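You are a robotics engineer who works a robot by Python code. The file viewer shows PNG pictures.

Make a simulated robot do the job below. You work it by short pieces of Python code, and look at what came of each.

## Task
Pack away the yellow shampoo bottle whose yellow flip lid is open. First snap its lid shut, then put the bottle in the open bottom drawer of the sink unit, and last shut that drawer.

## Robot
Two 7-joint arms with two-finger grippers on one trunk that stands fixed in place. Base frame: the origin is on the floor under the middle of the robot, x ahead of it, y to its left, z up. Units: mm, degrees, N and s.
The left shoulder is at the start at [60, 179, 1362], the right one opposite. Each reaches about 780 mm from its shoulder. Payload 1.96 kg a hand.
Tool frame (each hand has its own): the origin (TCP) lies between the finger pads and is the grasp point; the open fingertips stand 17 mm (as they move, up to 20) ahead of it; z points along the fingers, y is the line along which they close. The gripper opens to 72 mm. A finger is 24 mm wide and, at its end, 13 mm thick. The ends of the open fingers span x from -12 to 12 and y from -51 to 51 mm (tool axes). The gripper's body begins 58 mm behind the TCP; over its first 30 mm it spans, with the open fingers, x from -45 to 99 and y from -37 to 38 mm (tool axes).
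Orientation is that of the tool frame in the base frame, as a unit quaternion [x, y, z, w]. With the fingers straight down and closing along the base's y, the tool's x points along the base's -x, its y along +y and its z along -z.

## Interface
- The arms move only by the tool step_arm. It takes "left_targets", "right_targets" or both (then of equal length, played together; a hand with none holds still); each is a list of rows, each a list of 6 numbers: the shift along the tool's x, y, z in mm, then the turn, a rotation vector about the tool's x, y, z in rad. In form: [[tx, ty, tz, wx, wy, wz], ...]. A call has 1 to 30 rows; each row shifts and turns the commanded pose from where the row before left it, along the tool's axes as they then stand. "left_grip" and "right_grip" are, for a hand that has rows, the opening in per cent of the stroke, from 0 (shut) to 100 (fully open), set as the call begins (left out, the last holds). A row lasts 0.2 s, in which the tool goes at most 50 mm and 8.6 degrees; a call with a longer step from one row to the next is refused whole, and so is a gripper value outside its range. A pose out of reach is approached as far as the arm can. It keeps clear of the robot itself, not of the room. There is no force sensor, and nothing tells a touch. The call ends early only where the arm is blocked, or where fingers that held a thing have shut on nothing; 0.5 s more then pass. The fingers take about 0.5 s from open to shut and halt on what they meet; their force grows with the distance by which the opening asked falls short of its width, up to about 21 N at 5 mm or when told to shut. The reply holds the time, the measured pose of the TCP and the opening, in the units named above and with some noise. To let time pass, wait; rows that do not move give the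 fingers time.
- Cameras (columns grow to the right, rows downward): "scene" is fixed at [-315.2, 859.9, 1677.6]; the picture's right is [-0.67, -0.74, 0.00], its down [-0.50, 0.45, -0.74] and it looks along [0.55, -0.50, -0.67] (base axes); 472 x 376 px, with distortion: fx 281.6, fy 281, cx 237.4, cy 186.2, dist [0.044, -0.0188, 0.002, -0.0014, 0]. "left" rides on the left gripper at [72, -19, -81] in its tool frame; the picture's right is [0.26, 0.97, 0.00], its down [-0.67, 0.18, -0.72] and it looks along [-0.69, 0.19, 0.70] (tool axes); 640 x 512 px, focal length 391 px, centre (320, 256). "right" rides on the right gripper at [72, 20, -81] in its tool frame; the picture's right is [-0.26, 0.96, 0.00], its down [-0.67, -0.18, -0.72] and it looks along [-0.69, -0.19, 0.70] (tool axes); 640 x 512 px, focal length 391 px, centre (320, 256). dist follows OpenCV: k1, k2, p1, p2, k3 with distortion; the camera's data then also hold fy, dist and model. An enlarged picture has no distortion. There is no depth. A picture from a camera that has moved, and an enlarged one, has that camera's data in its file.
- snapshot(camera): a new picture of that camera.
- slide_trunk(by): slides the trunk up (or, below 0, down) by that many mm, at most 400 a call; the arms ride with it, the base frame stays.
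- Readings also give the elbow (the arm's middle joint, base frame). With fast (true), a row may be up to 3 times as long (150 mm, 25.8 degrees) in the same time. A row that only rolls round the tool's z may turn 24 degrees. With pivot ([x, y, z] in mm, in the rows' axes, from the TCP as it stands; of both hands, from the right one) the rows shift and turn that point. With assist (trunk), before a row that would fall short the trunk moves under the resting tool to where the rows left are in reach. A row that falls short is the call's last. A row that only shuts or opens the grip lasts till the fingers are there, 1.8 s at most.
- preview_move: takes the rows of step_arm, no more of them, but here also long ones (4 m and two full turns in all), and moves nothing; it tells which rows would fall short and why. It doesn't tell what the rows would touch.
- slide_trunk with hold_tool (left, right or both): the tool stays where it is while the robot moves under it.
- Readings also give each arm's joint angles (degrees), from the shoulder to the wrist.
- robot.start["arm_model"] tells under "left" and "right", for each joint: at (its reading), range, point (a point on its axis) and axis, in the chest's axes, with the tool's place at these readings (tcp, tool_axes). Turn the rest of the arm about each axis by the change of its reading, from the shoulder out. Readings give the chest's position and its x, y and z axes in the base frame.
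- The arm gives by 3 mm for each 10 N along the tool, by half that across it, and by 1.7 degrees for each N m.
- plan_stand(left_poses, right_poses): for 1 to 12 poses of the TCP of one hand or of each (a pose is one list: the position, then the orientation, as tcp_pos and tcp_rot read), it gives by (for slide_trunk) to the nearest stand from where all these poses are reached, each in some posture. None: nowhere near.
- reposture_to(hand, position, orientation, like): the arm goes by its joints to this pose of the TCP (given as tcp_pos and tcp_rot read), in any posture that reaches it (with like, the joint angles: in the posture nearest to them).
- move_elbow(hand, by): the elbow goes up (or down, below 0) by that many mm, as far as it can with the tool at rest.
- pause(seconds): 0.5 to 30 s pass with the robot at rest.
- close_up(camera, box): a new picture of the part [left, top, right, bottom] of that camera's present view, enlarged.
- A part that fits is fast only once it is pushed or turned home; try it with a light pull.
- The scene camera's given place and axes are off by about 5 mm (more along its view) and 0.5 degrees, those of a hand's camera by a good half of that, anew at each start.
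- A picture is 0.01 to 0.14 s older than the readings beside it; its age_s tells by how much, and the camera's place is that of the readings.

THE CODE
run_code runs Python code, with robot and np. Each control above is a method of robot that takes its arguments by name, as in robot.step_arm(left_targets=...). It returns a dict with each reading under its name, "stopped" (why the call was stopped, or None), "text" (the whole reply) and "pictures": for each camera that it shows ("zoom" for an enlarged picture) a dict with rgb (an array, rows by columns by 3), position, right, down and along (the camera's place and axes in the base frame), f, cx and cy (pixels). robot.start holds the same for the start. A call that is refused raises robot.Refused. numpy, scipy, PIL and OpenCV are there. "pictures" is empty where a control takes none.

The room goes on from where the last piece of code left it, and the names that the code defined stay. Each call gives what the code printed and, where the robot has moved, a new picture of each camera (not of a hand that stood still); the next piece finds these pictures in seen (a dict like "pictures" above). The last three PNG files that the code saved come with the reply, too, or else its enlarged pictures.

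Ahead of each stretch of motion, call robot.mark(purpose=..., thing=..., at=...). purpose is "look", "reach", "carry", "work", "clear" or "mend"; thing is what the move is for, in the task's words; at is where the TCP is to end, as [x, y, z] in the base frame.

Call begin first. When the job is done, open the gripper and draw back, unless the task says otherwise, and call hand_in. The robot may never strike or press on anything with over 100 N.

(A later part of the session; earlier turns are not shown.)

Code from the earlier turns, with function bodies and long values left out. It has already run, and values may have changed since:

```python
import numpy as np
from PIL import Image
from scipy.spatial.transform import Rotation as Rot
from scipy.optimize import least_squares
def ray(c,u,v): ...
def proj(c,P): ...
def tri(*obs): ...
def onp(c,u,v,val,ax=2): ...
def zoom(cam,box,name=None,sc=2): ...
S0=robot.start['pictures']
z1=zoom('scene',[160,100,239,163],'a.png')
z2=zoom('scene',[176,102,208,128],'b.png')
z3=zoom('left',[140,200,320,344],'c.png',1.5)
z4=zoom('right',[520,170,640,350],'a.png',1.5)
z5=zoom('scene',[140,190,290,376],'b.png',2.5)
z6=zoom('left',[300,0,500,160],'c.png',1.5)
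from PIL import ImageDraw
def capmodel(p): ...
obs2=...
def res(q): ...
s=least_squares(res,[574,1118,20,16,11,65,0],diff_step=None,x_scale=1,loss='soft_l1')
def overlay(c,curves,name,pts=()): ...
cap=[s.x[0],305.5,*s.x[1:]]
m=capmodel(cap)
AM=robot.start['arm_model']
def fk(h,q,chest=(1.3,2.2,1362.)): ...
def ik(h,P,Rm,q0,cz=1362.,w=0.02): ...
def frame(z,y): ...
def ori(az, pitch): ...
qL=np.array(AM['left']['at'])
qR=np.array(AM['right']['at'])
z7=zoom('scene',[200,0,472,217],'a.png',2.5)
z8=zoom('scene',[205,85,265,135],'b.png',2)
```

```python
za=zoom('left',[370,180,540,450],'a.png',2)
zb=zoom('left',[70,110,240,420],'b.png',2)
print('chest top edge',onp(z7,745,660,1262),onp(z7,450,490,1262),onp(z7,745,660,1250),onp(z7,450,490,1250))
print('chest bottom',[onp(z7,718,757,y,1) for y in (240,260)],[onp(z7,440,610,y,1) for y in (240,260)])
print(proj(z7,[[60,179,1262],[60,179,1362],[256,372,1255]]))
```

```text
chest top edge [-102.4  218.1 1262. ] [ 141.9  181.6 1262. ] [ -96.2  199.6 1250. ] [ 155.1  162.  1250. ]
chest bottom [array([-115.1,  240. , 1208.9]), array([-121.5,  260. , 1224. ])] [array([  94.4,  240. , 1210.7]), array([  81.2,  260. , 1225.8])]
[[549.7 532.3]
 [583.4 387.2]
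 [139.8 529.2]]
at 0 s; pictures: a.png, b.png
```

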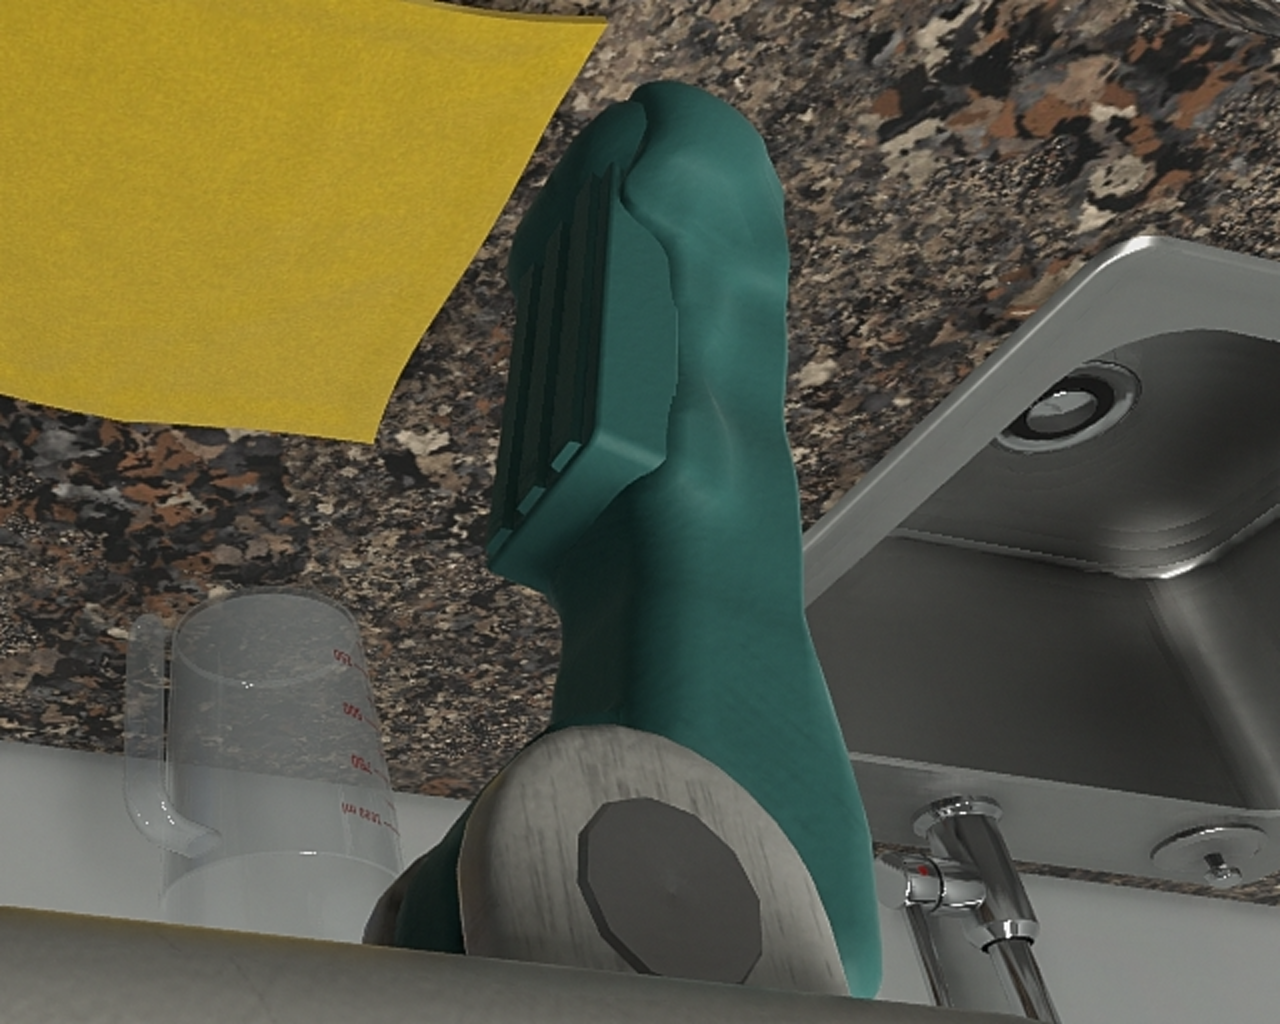

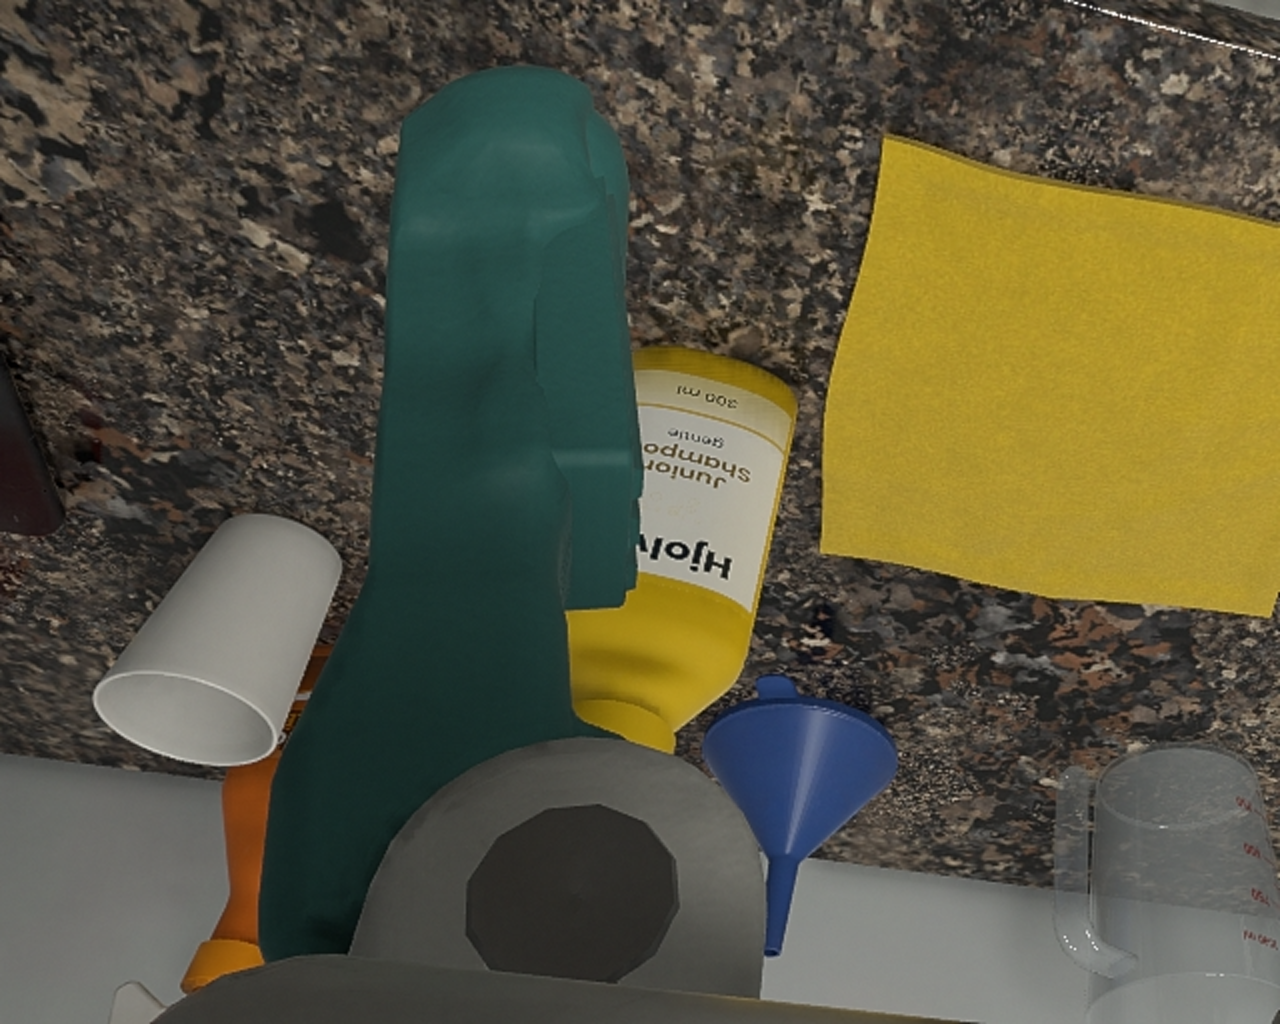

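```python
def toolcam(c,h='left'):
    c=dict(c);s=1 if h=='left' else -1
    c['position']=np.array([72,-19. if s>0 else 20.,-81]);c['right']=np.array([.2633*s,.9647,0]);c['down']=np.array([-.674,.184*s,-.7153]);c['along']=np.array([-.690,.188*s,.6988]);return c
ta=toolcam(za);tb=toolcam(zb)
for w in (8,9,10):
    print(w,'pad rear',onp(ta,594,436,w,0),onp(ta,490,570,-w,0),'pad front',onp(ta,614,165,w,0),onp(ta,514,295,-w,0))
    print('  other',onp(tb,636,455,w,0),onp(tb,625,605,-w,0),onp(tb,610,195,w,0))
for w in (12,14,16): print('pivot',onp(ta,670,890,w,0),onp(tb,572,895,w,0))
for w in (6,9,12): print('tip',onp(ta,665,82,w,0),onp(tb,530,66,w,0))
```

```text
8 pad rear [  8.   29.3 -21.4] [ -8.   29.6 -21.2] pad front [ 8.  38.1  7.7] [-8.  37.3  8.1]
  other [  8. -30. -21.] [ -8.  -30.2 -21.1] [  8. -38.   6.]
9 pad rear [  9.   28.6 -22.4] [ -9.   30.3 -20.5] pad front [ 9.  37.2  6.3] [-9.  38.1  9.3]
  other [  9.  -29.8 -21.9] [ -9.  -30.3 -20.3] [  9.  -37.7   4.7]
10 pad rear [ 10.   27.8 -23.3] [-10.   30.9 -19.7] pad front [10.  36.3  4.9] [-10.   38.8  10.4]
  other [ 10.  -29.7 -22.9] [-10.  -30.5 -19.6] [ 10.  -37.4   3.3]
pivot [ 12.   23.6 -52.7] [ 12.  -25.9 -52.9]
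pivot [ 14.   22.1 -53.7] [ 14.  -25.7 -53.8]
pivot [ 16.   20.7 -54.6] [ 16.  -25.5 -54.8]
tip [ 6.  48.4 24.3] [  6.  -49.2  24.8]
tip [ 9.  45.4 19.5] [  9.  -47.9  20. ]
tip [12.  42.3 14.7] [ 12.  -46.5  15.2]
at 0 s; pictures: none, as the robot has not moved
```

```python
r=robot.snapshot(camera='left');print(r['text'],r.keys())
def cams(n=6,cam='left'):
    cs=[robot.snapshot(camera=cam)['pictures'][cam] for i in range(n)]
    return cs
for c in cams(4):print(c['position'],c['along']*1000)
from scipy.interpolate import CubicSpline, PchipInterpolator
from scipy.spatial.transform import RotationSpline
def rows_of(P0,R0,poses):
    rows=[]
    for P,R in poses:
        rows.append([float(x) for x in np.r_[R0.T@(P-P0),Rot.from_matrix(R0.T@R).as_rotvec()]]);P0,R0=P,R
    return rows
def ease(n,a=0.25,b=0.3):
    t=(np.arange(n)+.5)/n
    v=np.minimum(1,np.minimum(t/a if a else 9,(1-t)/b if b else 9))*np.ones(n)
    return np.cumsum(v)/v.sum()
def path(W,n,a=0.25,b=0.3):
    # W: rows of x,y,z,az,pitch
    W=np.array(W,float);d=np.diff(W,axis=0)
    L=np.r_[0,np.cumsum(np.hypot(np.linalg.norm(d[:,:3],axis=1),3*np.linalg.norm(d[:,3:],axis=1)))]
    return PchipInterpolator(L,W)(ease(n,a,b)*L[-1])
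cur=np.array([256.5,372.,1256.,0,90.])
def mk(Q): return rows_of(cur[:3],ori(*cur[3:]),[(q[:3],ori(*q[3:])) for q in Q])
def go(Q,grip=None,**k):
    global cur,last
    kw=dict(left_targets=mk(Q),**k)
    if grip is not None: kw['left_grip']=grip
    last=robot.step_arm(**kw);cur=np.array(Q[-1],float)
    Rm=Rot.from_quat(last['left_tcp_rot']).as_matrix()
    print('stopped',last['stopped'],'t',last['time_s'],'cmd',cur,'meas',last['left_tcp_pos'],'roterr',np.degrees(Rot.from_matrix(Rm@ori(*cur[3:]).T).as_rotvec()),'w',last['left_grip_width'],'q',last['left_joint angles'],'chest',last['chest position'])
    return last
Q=path([cur,[520,310,1202,0,57]],10,0.3,0.3)
Q2=np.vstack([Q,[[595,304,1188,0,55],[596,304,1168,0,55],[566,304,1140,0,70],[576,304,1118,0,75]]])
print(np.linalg.norm(np.array(mk(Q))[:,:3],axis=1))
print(robot.preview_move(left_targets=mk(Q2))['text'])
```

```text
taken dict_keys(['stopped', 'text', 'taken', 'pictures'])
[ 185.9  352.6 1337.8] [ 690.8  188.1 -698.2]
[ 185.9  352.6 1337.8] [ 690.8  188.1 -698.2]
[ 185.9  352.6 1337.8] [ 690.8  188.1 -698.2]
[ 185.9  352.6 1337.8] [ 690.8  188.1 -698.2]
[ 6.6 19.7 32.9 39.4 39.4 39.4 39.4 32.9 19.7  6.6]
every row is in reach
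at 0 s; pictures: scene
```

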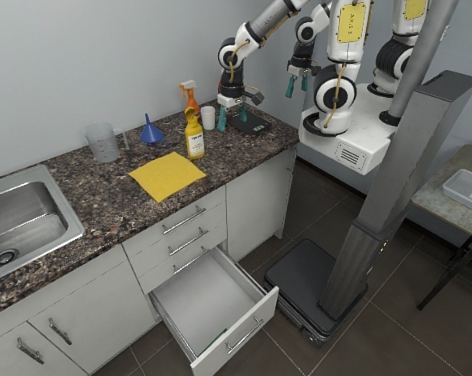

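```python
robot.mark(purpose='reach',thing='yellow flip lid of the shampoo bottle',at=[598,304,1176])
go(Q,grip=0)
y1=zoom('scene',[170,80,233,130],'a.png',2)
```

```text
stopped None t 3.2 cmd [ 520.  310. 1202.    0.   57.] meas [519.4, 310.8, 1205.0] roterr [-0.3  0.1 -0.1] w 0.0 q [33.5, 28.4, 14.9, 113.4, 30.8, 9.7, -51.2] chest [2.6, 1.0, 1361.3]
at 3 s; pictures: scene, left, a.png
```

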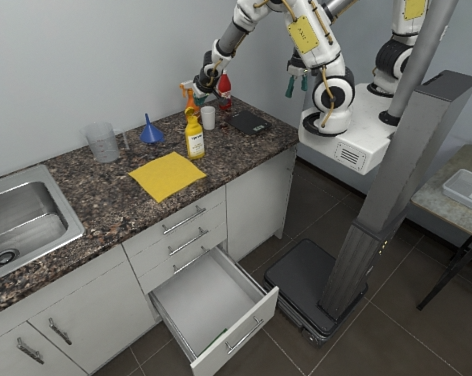

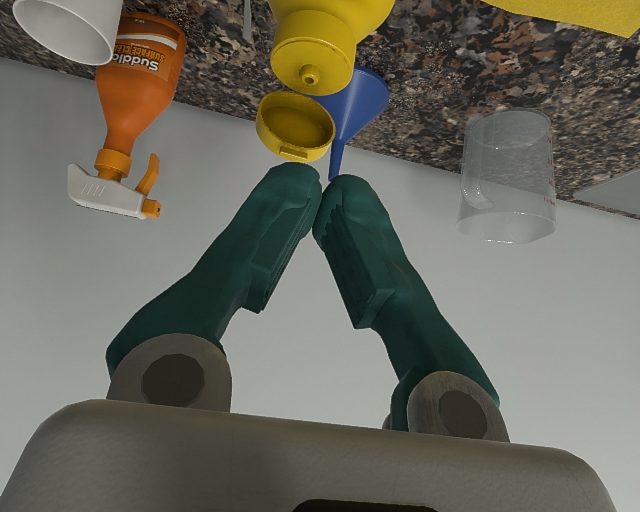

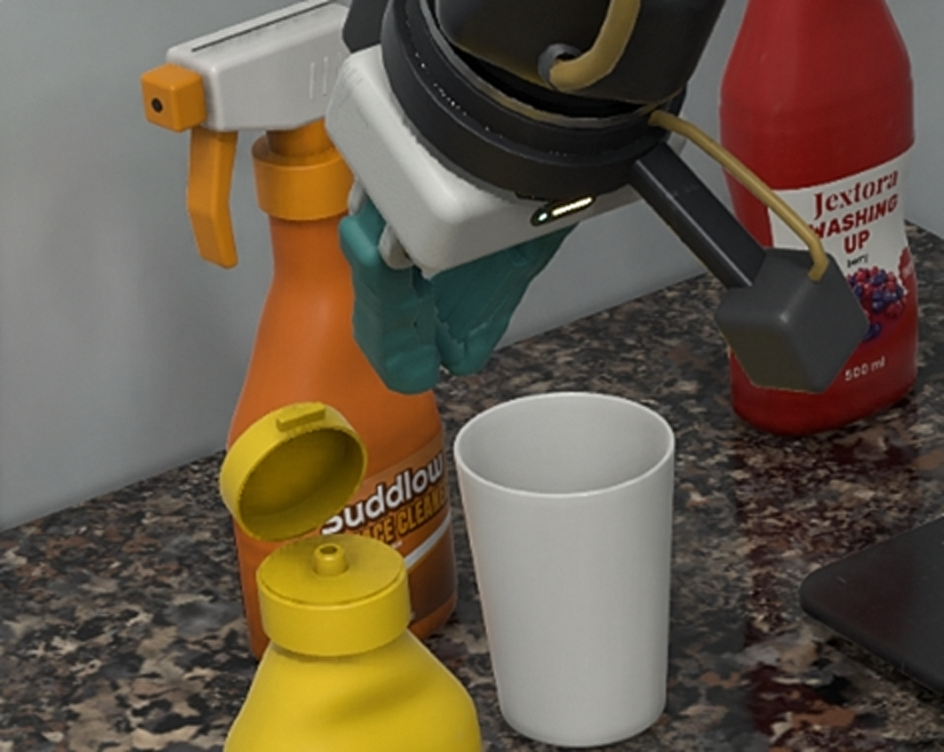

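```python
y2=zoom('left',[210,0,420,168],'a.png',1.5)
print({a:b for a,b in y2.items() if a!='rgb'})
print('nominal cam',cur[:3]+ori(*cur[3:])@np.array([72,-19,-81]))
print('fk',fk('left',last['left_joint angles'],(2,1.5,1361.6))[0])
y3=zoom('left',[230,140,420,292],'b.png',1.5)
```

```text
{'position': array([ 416.2,  291.6, 1233.6]), 'right': array([-0.2,  1. , -0.1]), 'down': array([0.2, 0.2, 1. ]), 'along': array([ 1. ,  0.2, -0.2]), 'f': 1786.0500000000002, 'cx': 503.04999999999995, 'cy': 1170.5500000000002, 'age_s': 0.042}
nominal cam [ 415.5  291.  1230.7]
fk [ 519.2  310.5 1206.4]
at 3 s; pictures: a.png, b.png
```

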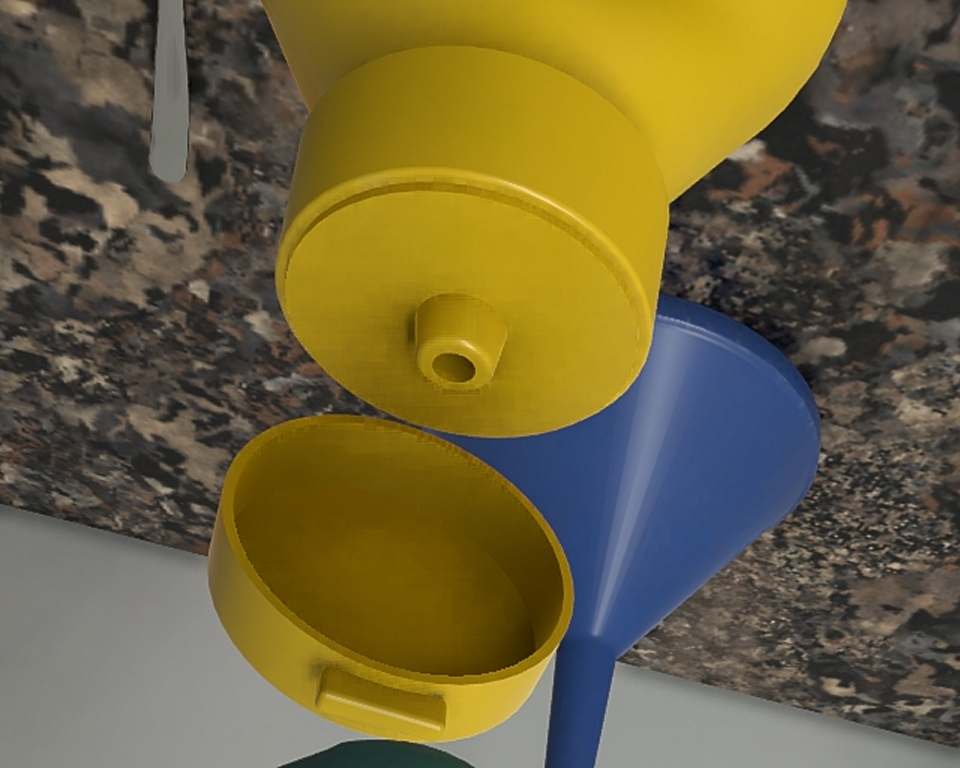

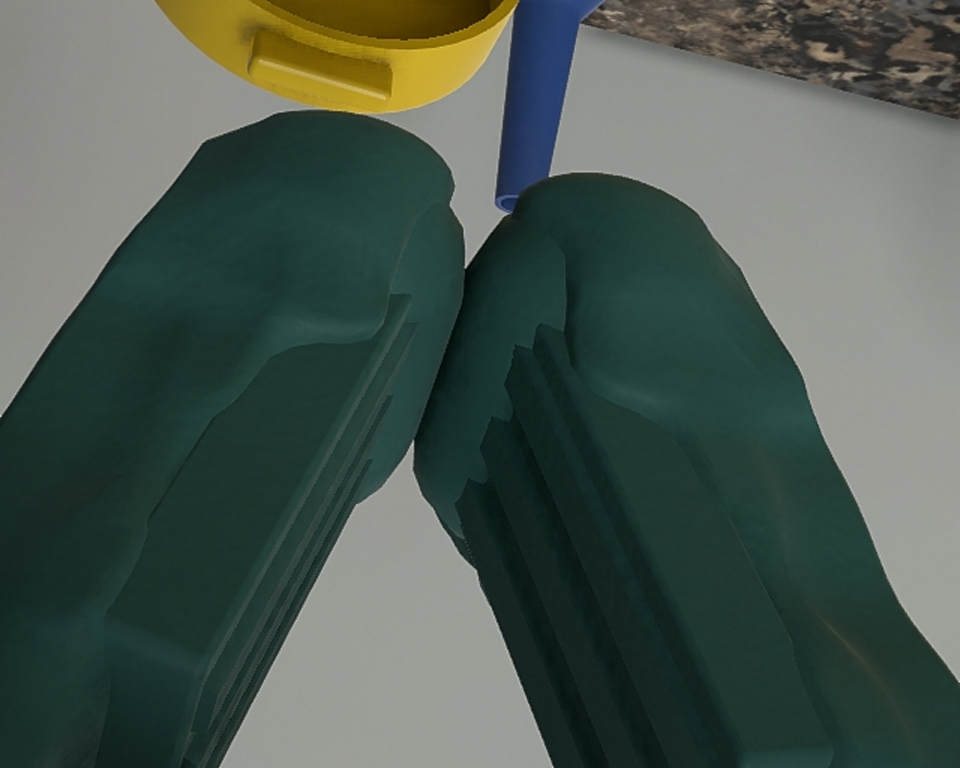

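```python
cur=np.array([519.7,310.6,1205.0,0,57.])
print('nozzle',tri((y2,454,368),(z2,474,423)))
print('tab',tri((y2,381,716),(z2,420,158)))
obsL={'deck':[(277,265),(290,218),(340,180),(420,168),(520,186),(600,230),(645,290),(653,335),(635,385),(580,424),(500,438),(420,425),(340,385),(290,325)],
'bot':[(308,120),(345,76),(400,52),(460,45),(540,60),(610,98),(655,155),(669,210)],
'rim':[(224,505),(238,455),(290,421),(350,415),(430,434),(510,484),(560,545),(574,600),(555,650),(510,677),(450,684),(370,666),(290,615),(240,555)],
'top':[(209,575),(225,630),(280,690),(360,730),(430,741),(500,722)]}
def res(p):
    m=capmodel(p);r=[]
    for c,ob,w in ((z2,obs2,0.7),(y2,obsL,1)):
        for k,pts in ob.items():
            uv=proj(c,m[k])
            for pt in pts: r.append(w*np.min(np.linalg.norm(uv-pt,axis=1)))
    return r
s=least_squares(res,cap,loss='soft_l1',f_scale=5)
print(s.x,np.array(s.fun));cap=s.x;m=capmodel(cap)
overlay(z2,m.values(),'a.png');overlay(y2,m.values(),'b.png')
Rm=ori(*cur[3:]);T=lambda p:cur[:3]+Rm@np.array(p,float)
overlay(y1,[],'c.png',[T((0,0,0)),T((0,0,18)),T((12,0,10)),T((0,12,19)),T((0,-12,19))])
```

```text
nozzle (array([ 571.8,  305.3, 1123.2]), [2.3, 2.3])
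tab (array([ 580.4,  304.1, 1157.9]), [3.4, 3.4])
[ 571.9  305.4 1114.8   19.    13.4    8.5   71.9   -4.8] [17.   4.3 13.9 17.  16.6 12.2  4.5 14.6 20.3 24.7 26.1 22.6 11.6  4.7
 10.2 11.5 12.7 10.5  2.9 14.   4.6 13.4 28.  26.  18.9  1.8 14.8 28.5
 30.8 31.2 24.5 18.3 15.4 24.9 29.5 33.5 35.4  1.3  7.2  9.1  5.   3.5
  3.   0.3  2.   2.9  3.4  2.9  2.7  2.3  4.   0.6  2.2  2.1  2.8  3.3
  3.8  0.2  3.1  2.2  1.4  0.7  1.5  2.5  3.3  0.9  0.9  0.8  3.8  6.4
  8.1 10.5  7.2  3.6  3.   4.4  5.7  4.8  4.8]
at 3 s; pictures: a.png, b.png, c.png
```

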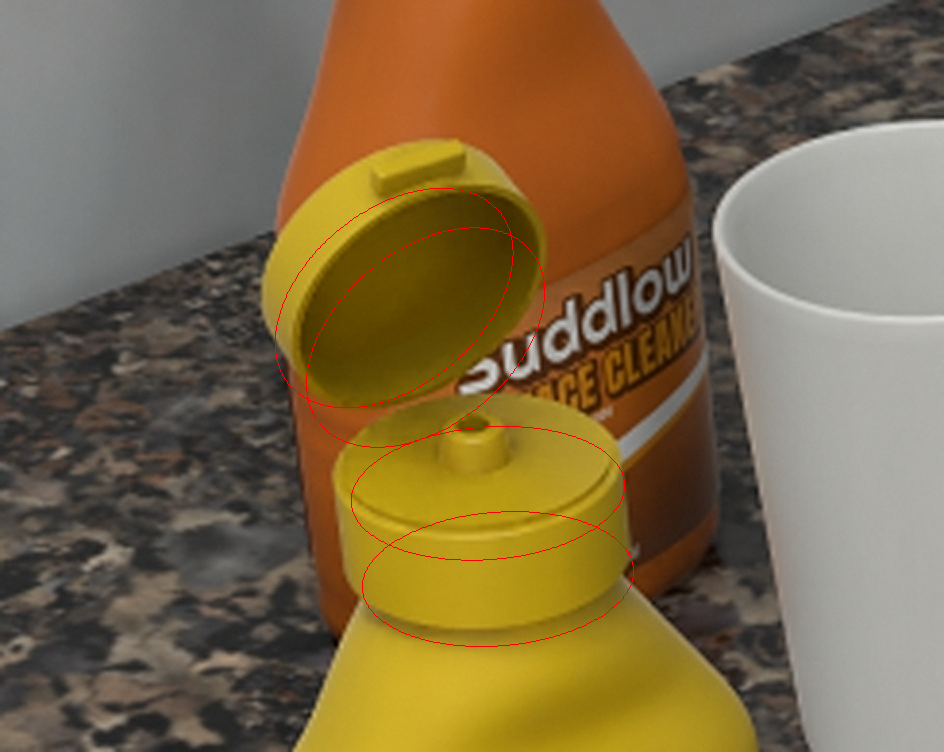

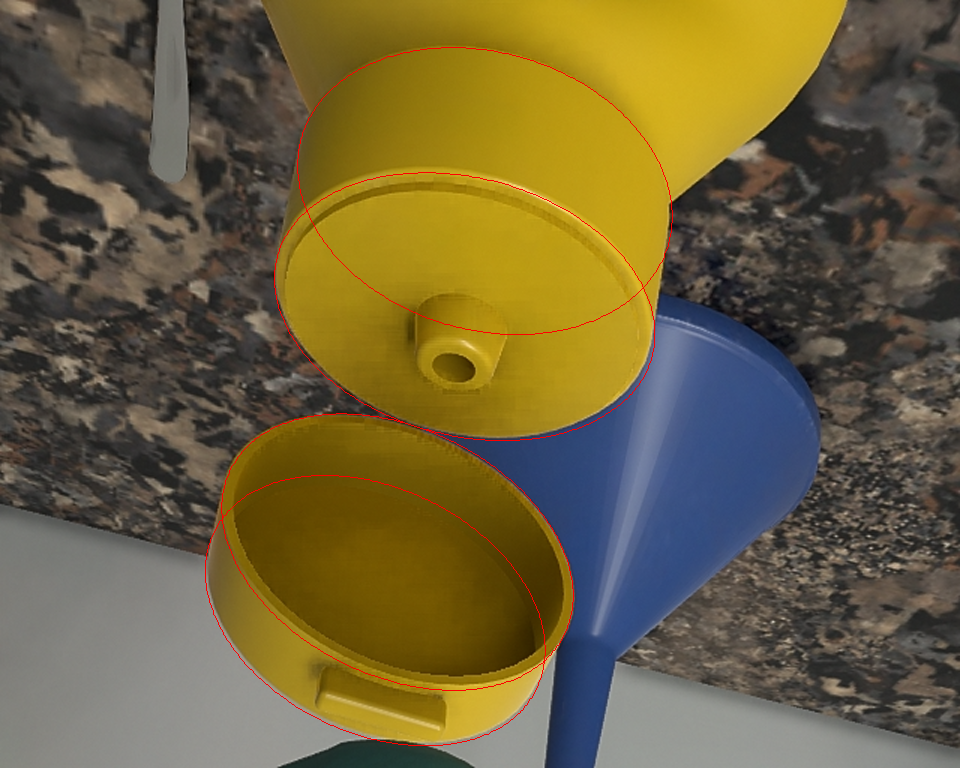

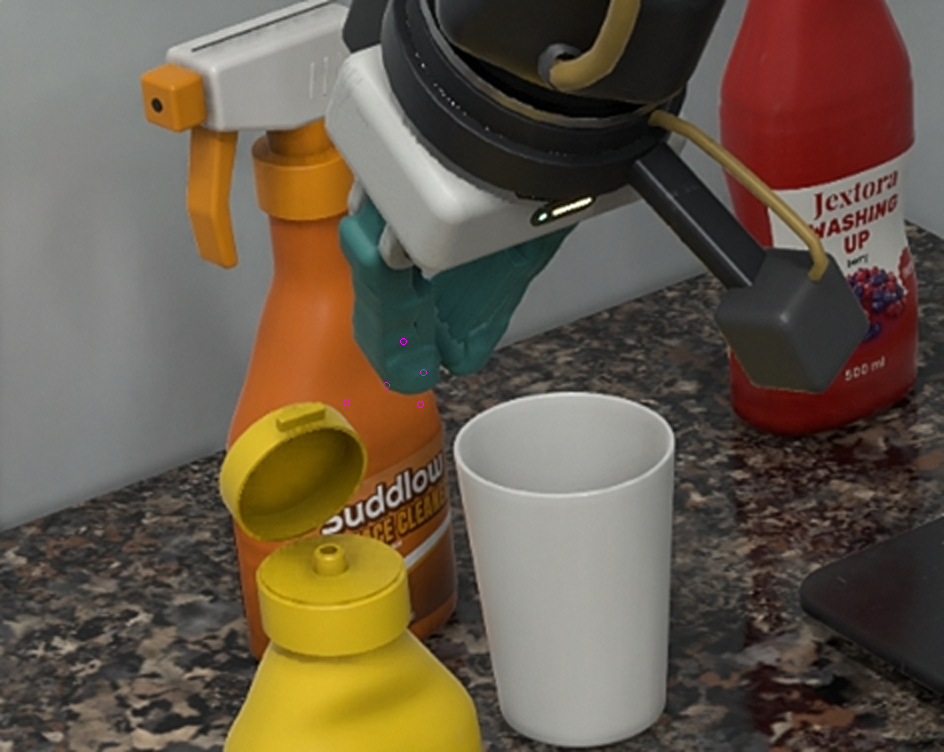

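```python
y4=zoom('left',[0,0,300,240],'a.png',1.5)
y5=zoom('scene',[130,105,209,168],'b.png',2)
y6=zoom('scene',[280,62,320,100],'c.png',2)
L1=seen['left']
```

```text
at 3 s; pictures: a.png, b.png, c.png
```

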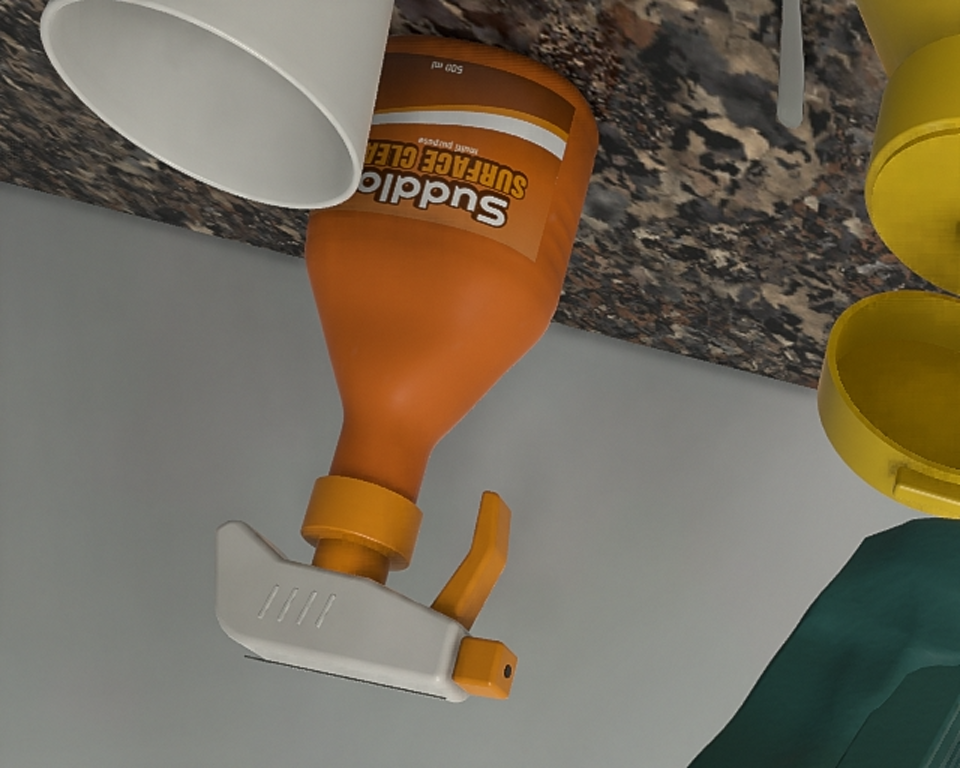

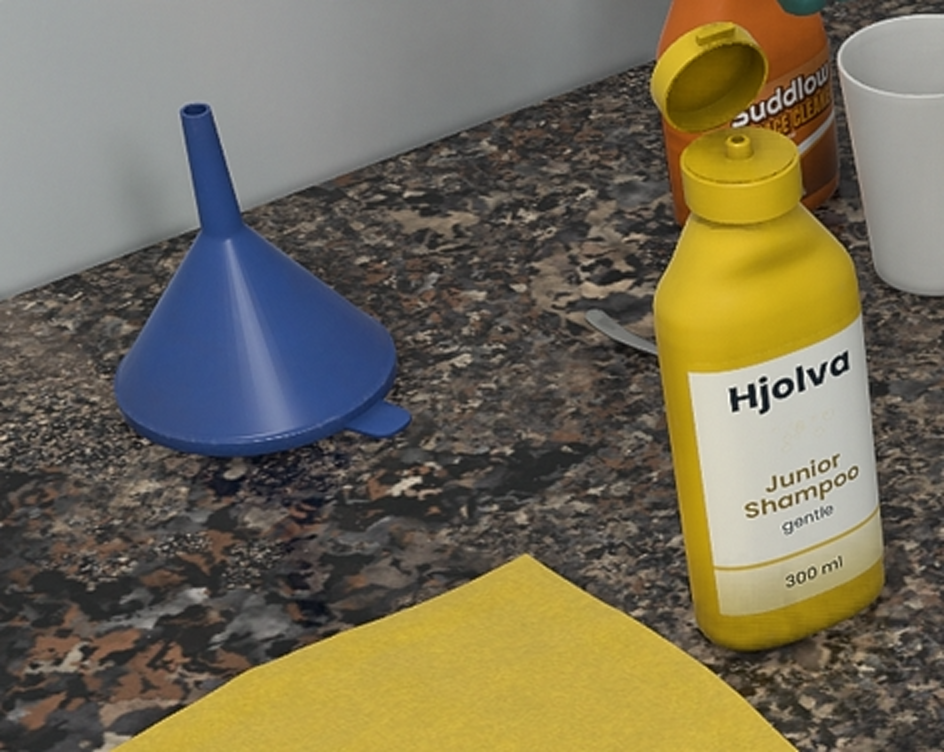

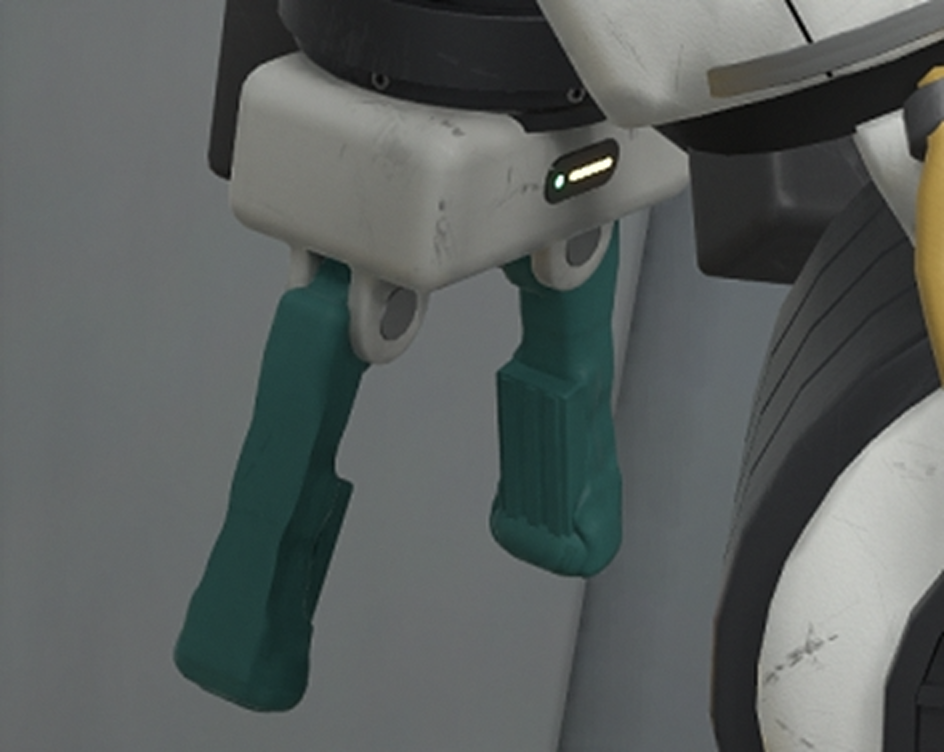

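```python
def adj(c,d):
    # d: shift (cam axes, mm), turn (cam axes, deg)
    c=dict(c);B=np.stack([c['right'],c['down'],c['along']],1)
    c['position']=c['position']+B@d[:3];B=B@Rot.from_rotvec(np.radians(d[3:])).as_matrix()
    c['right'],c['down'],c['along']=B.T;return c
SL,SR=S0['left'],S0['right']
grp={}
for c in (z1,z2,z5,z7,z8,y1,y5,y6):grp[id(c)]='S'
for c in (z3,z6,za,zb,SL):grp[id(c)]='L0'
for c in (y2,y3,y4,L1):grp[id(c)]='L1'
for c in (z4,SR):grp[id(c)]='R'
PT=[[(z1,435,643),(z3,436,172),(z4,750,86)],[(z1,487,622),(z3,349,151),(z4,667,98)],[(z1,395,571),(z3,456,287),(z4,856,161)],[(z1,426,448),(z3,343,409),(z4,891,281)],
[(z1,333,434),(z3,466,511)],[(z1,507,375),(z4,728,364)],[(z1,172,614),(z3,578,412)],[(z5,302,66),(za,607,20)],[(za,374,443),(L1,632,37)],
[(z5,328,221),(z6,803,554)],[(z5,539,97),(z6,150,373)],[(z5,358,332),(z6,692,362)],[(z5,550,209),(z6,141,199)],[(z5,384,427),(z6,611,221)],[(z5,561,306),(z6,135,72)],
[(y2,454,368),(z2,474,423)],[(y2,381,716),(z2,420,158)],[(y4,507,671),(y1,157,105)],[(y4,495,493),(y1,224,262)],[(y5,195,109),(y3,510,203),(zb,773,952),(SR,622,369)],[(y4,790,126),(y5,589,312)]]
R90=ori(0,90);PL0=np.array([256.4,372.3,1257.3]);PR0=np.array([273.7,53.5,1257.2])
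TP=[ # (index,sx,sy,hand origin,obs)
(0,1,1,PL0,[(za,670,890),(z8,360,359)]),(0,1,-1,PL0,[(zb,572,895),(z8,558,281)]),
(0,1,1,PR0,[(SR,456,388),(y6,399,313)]),(0,1,-1,PR0,[(SR,160,422),(y6,583,243)]),
(1,1,1,PL0,[(za,594,436)]),(1,-1,1,PL0,[(za,490,570)]),(1,1,-1,PL0,[(zb,636,455),(z8,568,406)]),(1,-1,-1,PL0,[(zb,625,605),(z8,518,375)]),
(1,1,-1,PR0,[(y6,566,398)]),(1,-1,-1,PR0,[(y6,499,371)])]
def camd(x):
    return {'S':x[0:6],'L0':x[6:12]+x[18:24],'L1':x[6:12]+x[24:30],'R':x[12:18]}
obsL0={'bot':[(180,660),(210,651),(250,652),(290,662),(325,683),(344,715)]}
def resB(x):
    D=camd(x);cc={}
    def C(c):
        if id(c) not in cc: cc[id(c)]=adj(c,D[grp[id(c)]])
        return cc[id(c)]
    r=list(x[0:6]/[3,3,6,.3,.3,.3])+list(x[6:12]/[1.7,1.7,3,.18,.18,.18])+list(x[12:18]/[1.9,1.9,3,.22,.22,.22])+list(x[18:30]/([.8,.8,.8,.12,.12,.12]*2))
    tp=x[30:36].reshape(2,3);P=x[44:].reshape(-1,3)
    for p,ob in zip(P,PT):
        for c,u,v in ob: r+=list((proj(C(c),p)[0]-[u,v])/(1 if c['f']<400 else 2.5))
    for i,sx,sy,O,ob in TP:
        p=O+R90@(tp[i]*[sx,sy,1])
        for c,u,v in ob:
            sc=c['f']/((p-c['position'])@c['along'])
            r+=list((proj(C(c),p)[0]-[u,v])/(0.7*sc))
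    m=capmodel(x[36:44])
    for c,ob in ((z2,obs2),(y2,obsL),(z3,obsL0)):
        for k,pts in ob.items():
            uv=proj(C(c),m[k])
            for pt in pts:
                j=np.argmin(np.linalg.norm(uv[:-1]-pt,axis=1));t=uv[j+1]-uv[j];t/=np.linalg.norm(t);e=uv[j]-pt
                r.append((e[0]*t[1]-e[1]*t[0])/5)
    return np.array(r)
x0=np.r_[np.zeros(30),12,24,-53,8,30,-21,cap,np.array([tri(*o)[0] for o in PT]).ravel()]
sB=least_squares(resB,x0,loss='soft_l1',max_nfev=25)
x=sB.x;np.set_printoptions(precision=2,suppress=True)
print(camd(x));print(x[30:36]);print('cap',x[36:44]);print(x[44:].reshape(-1,3));print(np.sqrt(np.mean(sB.fun**2)),np.abs(sB.fun).max())
print('sd',np.sqrt(np.diag(np.linalg.inv(sB.jac.T@sB.jac)))[36:44])
DS=x[0:6];DL=x[6:12];cap=x[36:44]
overlay(adj(y1,DS),capmodel(cap).values(),'c.png',[T((0,0,0)),T((0,0,18)),T((12,0,10)),T((0,12,19)),T((0,-12,19))])
```

```text
{'S': array([-0.24,  0.21, -6.18, -0.37, -0.2 , -0.6 ]), 'L0': array([ 1.32, -0.23,  2.67,  0.14, -0.04,  0.  ]), 'L1': array([ 0.64,  0.83,  2.37,  0.08,  0.01, -0.07]), 'R': array([ 0.83,  0.3 ,  4.67,  0.09, -0.06, -0.06])}
[  8.47  25.06 -49.6    7.62  28.69 -20.96]
cap [ 586.36  307.47 1105.15   20.45   14.65    9.29   70.86   -4.93]
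[[ 568.1   318.58  939.69]
 [ 566.51  296.43  939.7 ]
 [ 570.99  329.95  975.18]
 [ 565.52  313.04 1024.  ]
 [ 579.74  343.31 1035.64]
 [ 573.54  272.47 1034.69]
 [ 679.15  367.09  915.83]
 [ 430.9   589.45  916.37]
 [ 661.84  597.06  921.43]
 [ 377.48  619.58  811.31]
 [ 380.09  421.63  806.11]
 [ 378.13  619.65  665.86]
 [ 380.51  421.58  659.72]
 [ 378.64  619.8   519.17]
 [ 380.02  421.41  513.15]
 [ 586.87  307.34 1111.01]
 [ 594.17  306.73 1148.53]
 [ 838.94  197.29 1123.89]
 [ 841.18  179.14 1064.39]
 [ 869.72  380.42 1033.65]
 [ 817.8   249.45  913.28]]
0.48636527465054136 2.0082422982066825
sd [2.08 0.92 2.14 0.18 0.33 0.41 0.75 0.79]
at 3 s; pictures: c.png
```

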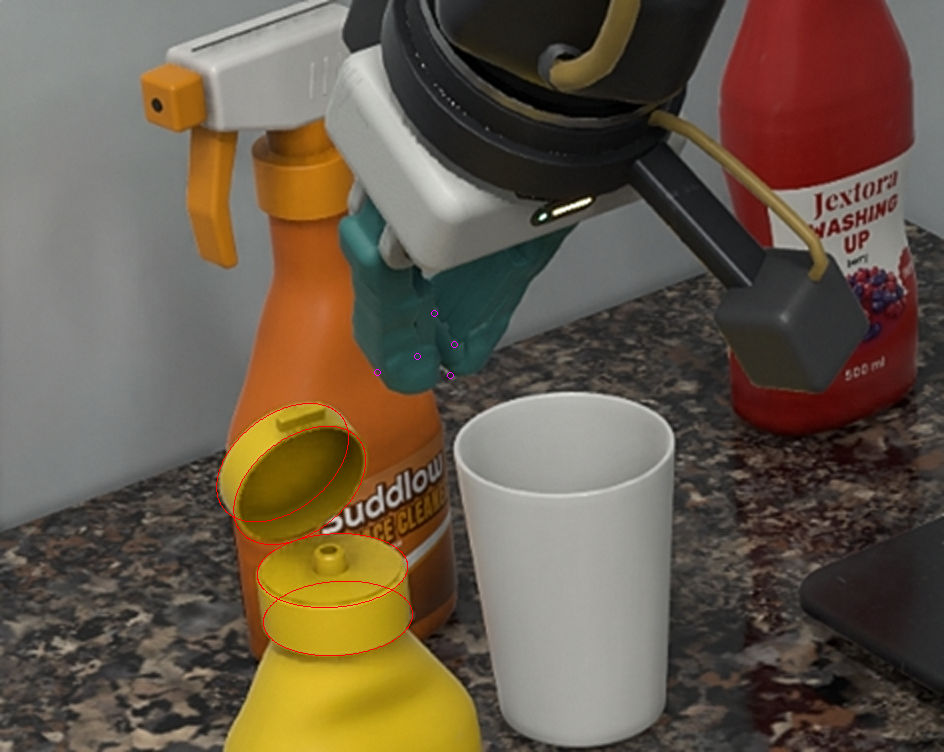

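```python
go(path([cur,[575,307.5,1194,0,55.5],[606,306,1180,0,55]],5,0.3,0.4))
L2=robot.snapshot(camera='left')['pictures']['left']
x1=zoom('left',[200,0,480,224],'a.png',1.5)
x2=zoom('scene',[165,88,215,128],'b.png',2)
overlay(adj(x1,DL),capmodel(cap).values(),'c.png')
```

```text
stopped None t 4.7 cmd [ 606.  306. 1180.    0.   55.] meas [606.1, 303.7, 1179.0] roterr [-0.25 -0.02  0.04] w 0.0 q [21.2, 43.6, 6.6, 92.5, 28.3, 11.9, -43.9] chest [2.9, 1.0, 1361.3]
at 5 s; pictures: scene, left, a.png, b.png, c.png
```

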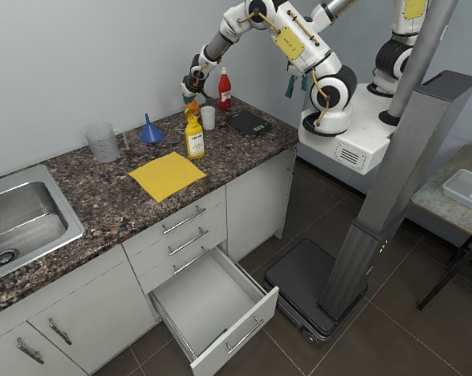

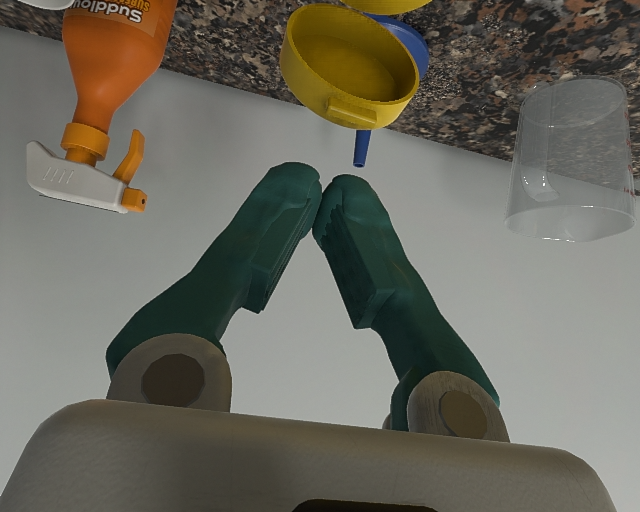

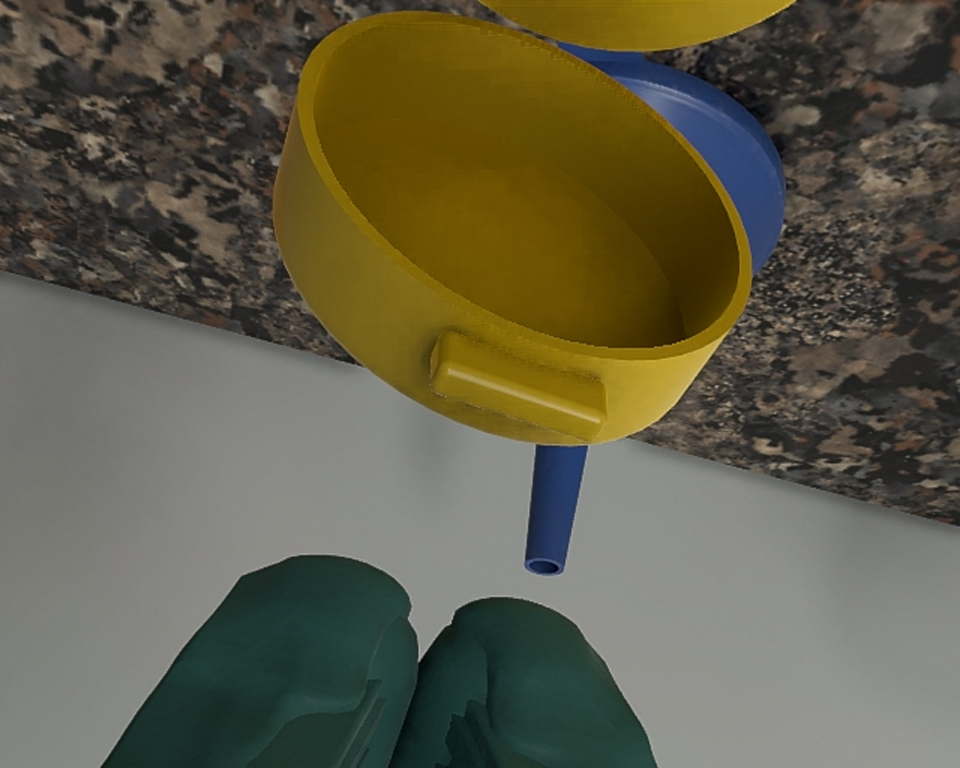

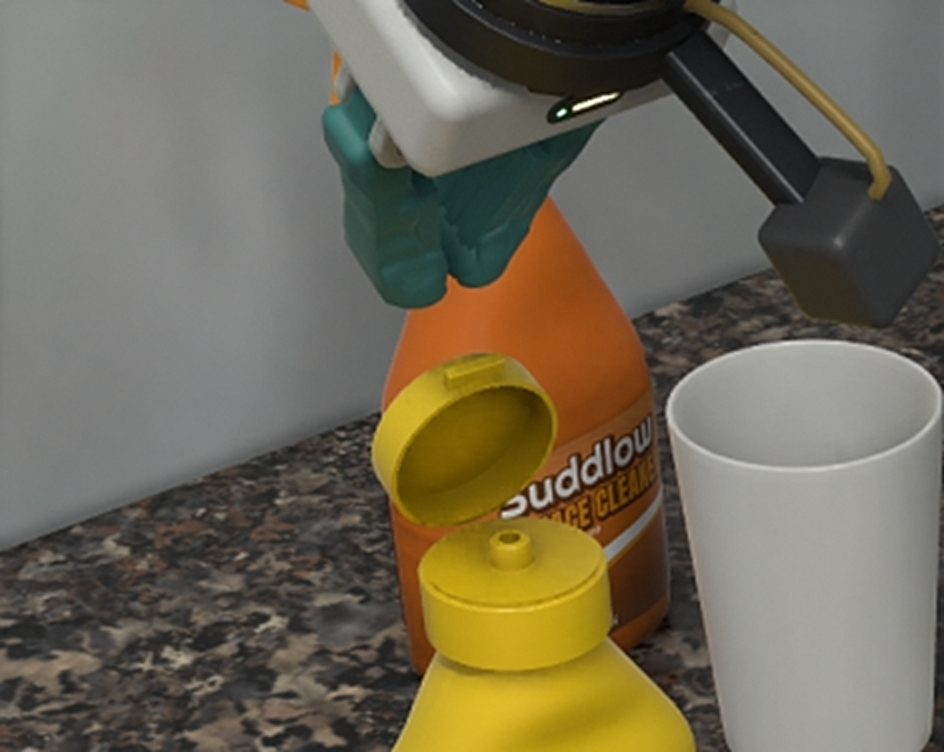

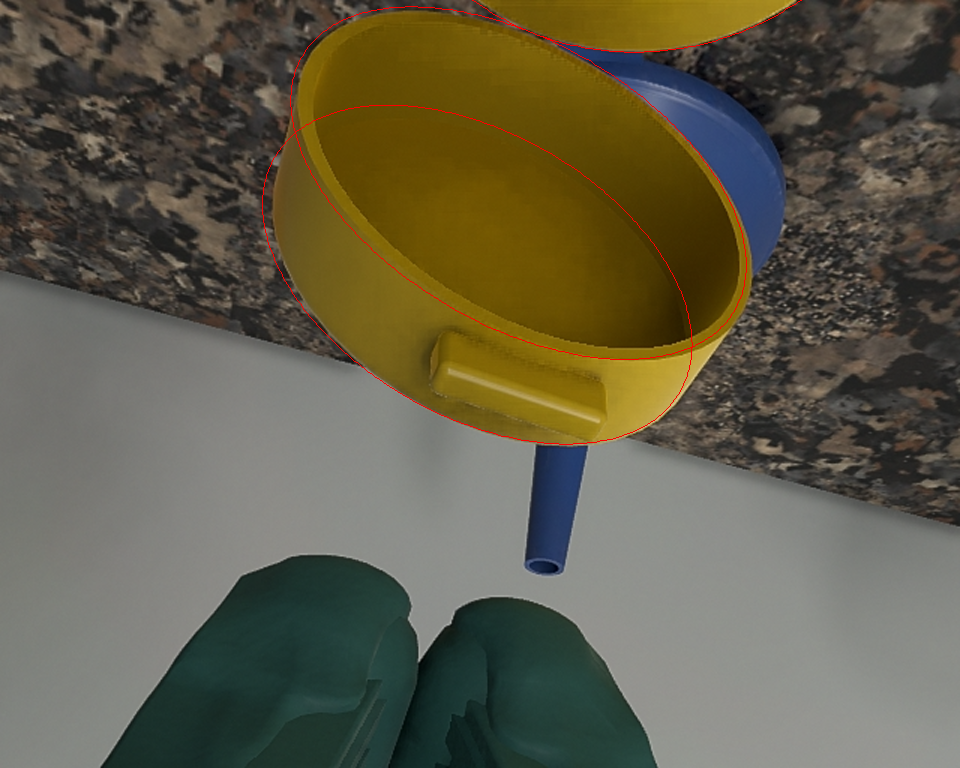

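```python
print('tcp from cam',x1['position']-ori(*cur[3:])@np.array([72,-19,-81]))
cur=cur+np.array([0,-1,-0.4,0,0])
yaw=np.radians(cap[7]);ex=np.array([np.cos(yaw),np.sin(yaw),0]);ez=np.array([0,0,1.])
CC=np.array([586.8,307.7,1104.8]);H=CC+20.4*ex
def lidpose(th,u,n,pitch):
    t=np.radians(th)
    C=H+u*(-np.cos(t)*ex+np.sin(t)*ez)+n*(np.sin(t)*ex+np.cos(t)*ez)
    return np.r_[C-ori(0,pitch)@np.array([4,0,10.]),0,pitch]
A=[lidpose(71,44,16.6,55),lidpose(62,41.7,17.2,55.5),lidpose(53,39.5,17.3,56.5),lidpose(44,37.4,17.3,58),lidpose(35,35.5,17.3,60)]
Q=np.array([cur+(A[0]-cur)*[.6,.5,.3,1,1],cur+(A[0]-cur)*[1,1,.7,1,1]+[1,0,0,0,0]]+A)
print(Q,lidpose(0,29,17.3,70))
robot.mark(purpose='work',thing='yellow flip lid of the shampoo bottle',at=[float(v) for v in lidpose(0,29,13,70)[:3]])
go(Q)
x3=zoom('scene',[160,100,239,163],'a.png',2)
c2=cap.copy();c2[6]=35
overlay(adj(x3,DS),capmodel(c2).values(),'a.png')
x4=zoom('left',[180,0,500,256],None,1.5)
overlay(adj(x4,DL),capmodel(c2).values(),'b.png')
```

```text
tcp from cam [ 606.24  304.7  1177.95]
[[ 606.02  305.41 1174.41    0.     55.  ]
 [ 607.03  305.83 1167.49    0.     55.  ]
 [ 606.03  305.83 1162.29    0.     55.  ]
 [ 600.38  306.32 1160.2     0.     55.5 ]
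 [ 595.02  306.8  1157.3     0.     56.5 ]
 [ 590.39  307.23 1153.82    0.     58.  ]
 [ 586.5   307.59 1149.99    0.     60.  ]] [ 578.57  308.44 1132.87    0.     70.  ]
stopped None t 6.7 cmd [ 586.5   307.59 1149.99    0.     60.  ] meas [586.2, 307.9, 1149.9] roterr [ 0.03 -0.02 -0.11] w 0.0 q [19.2, 45.4, 3.4, 93.5, 27.1, 13.5, -42.4] chest [2.7, 0.6, 1360.1]
at 7 s; pictures: scene, left, a.png, b.png
```

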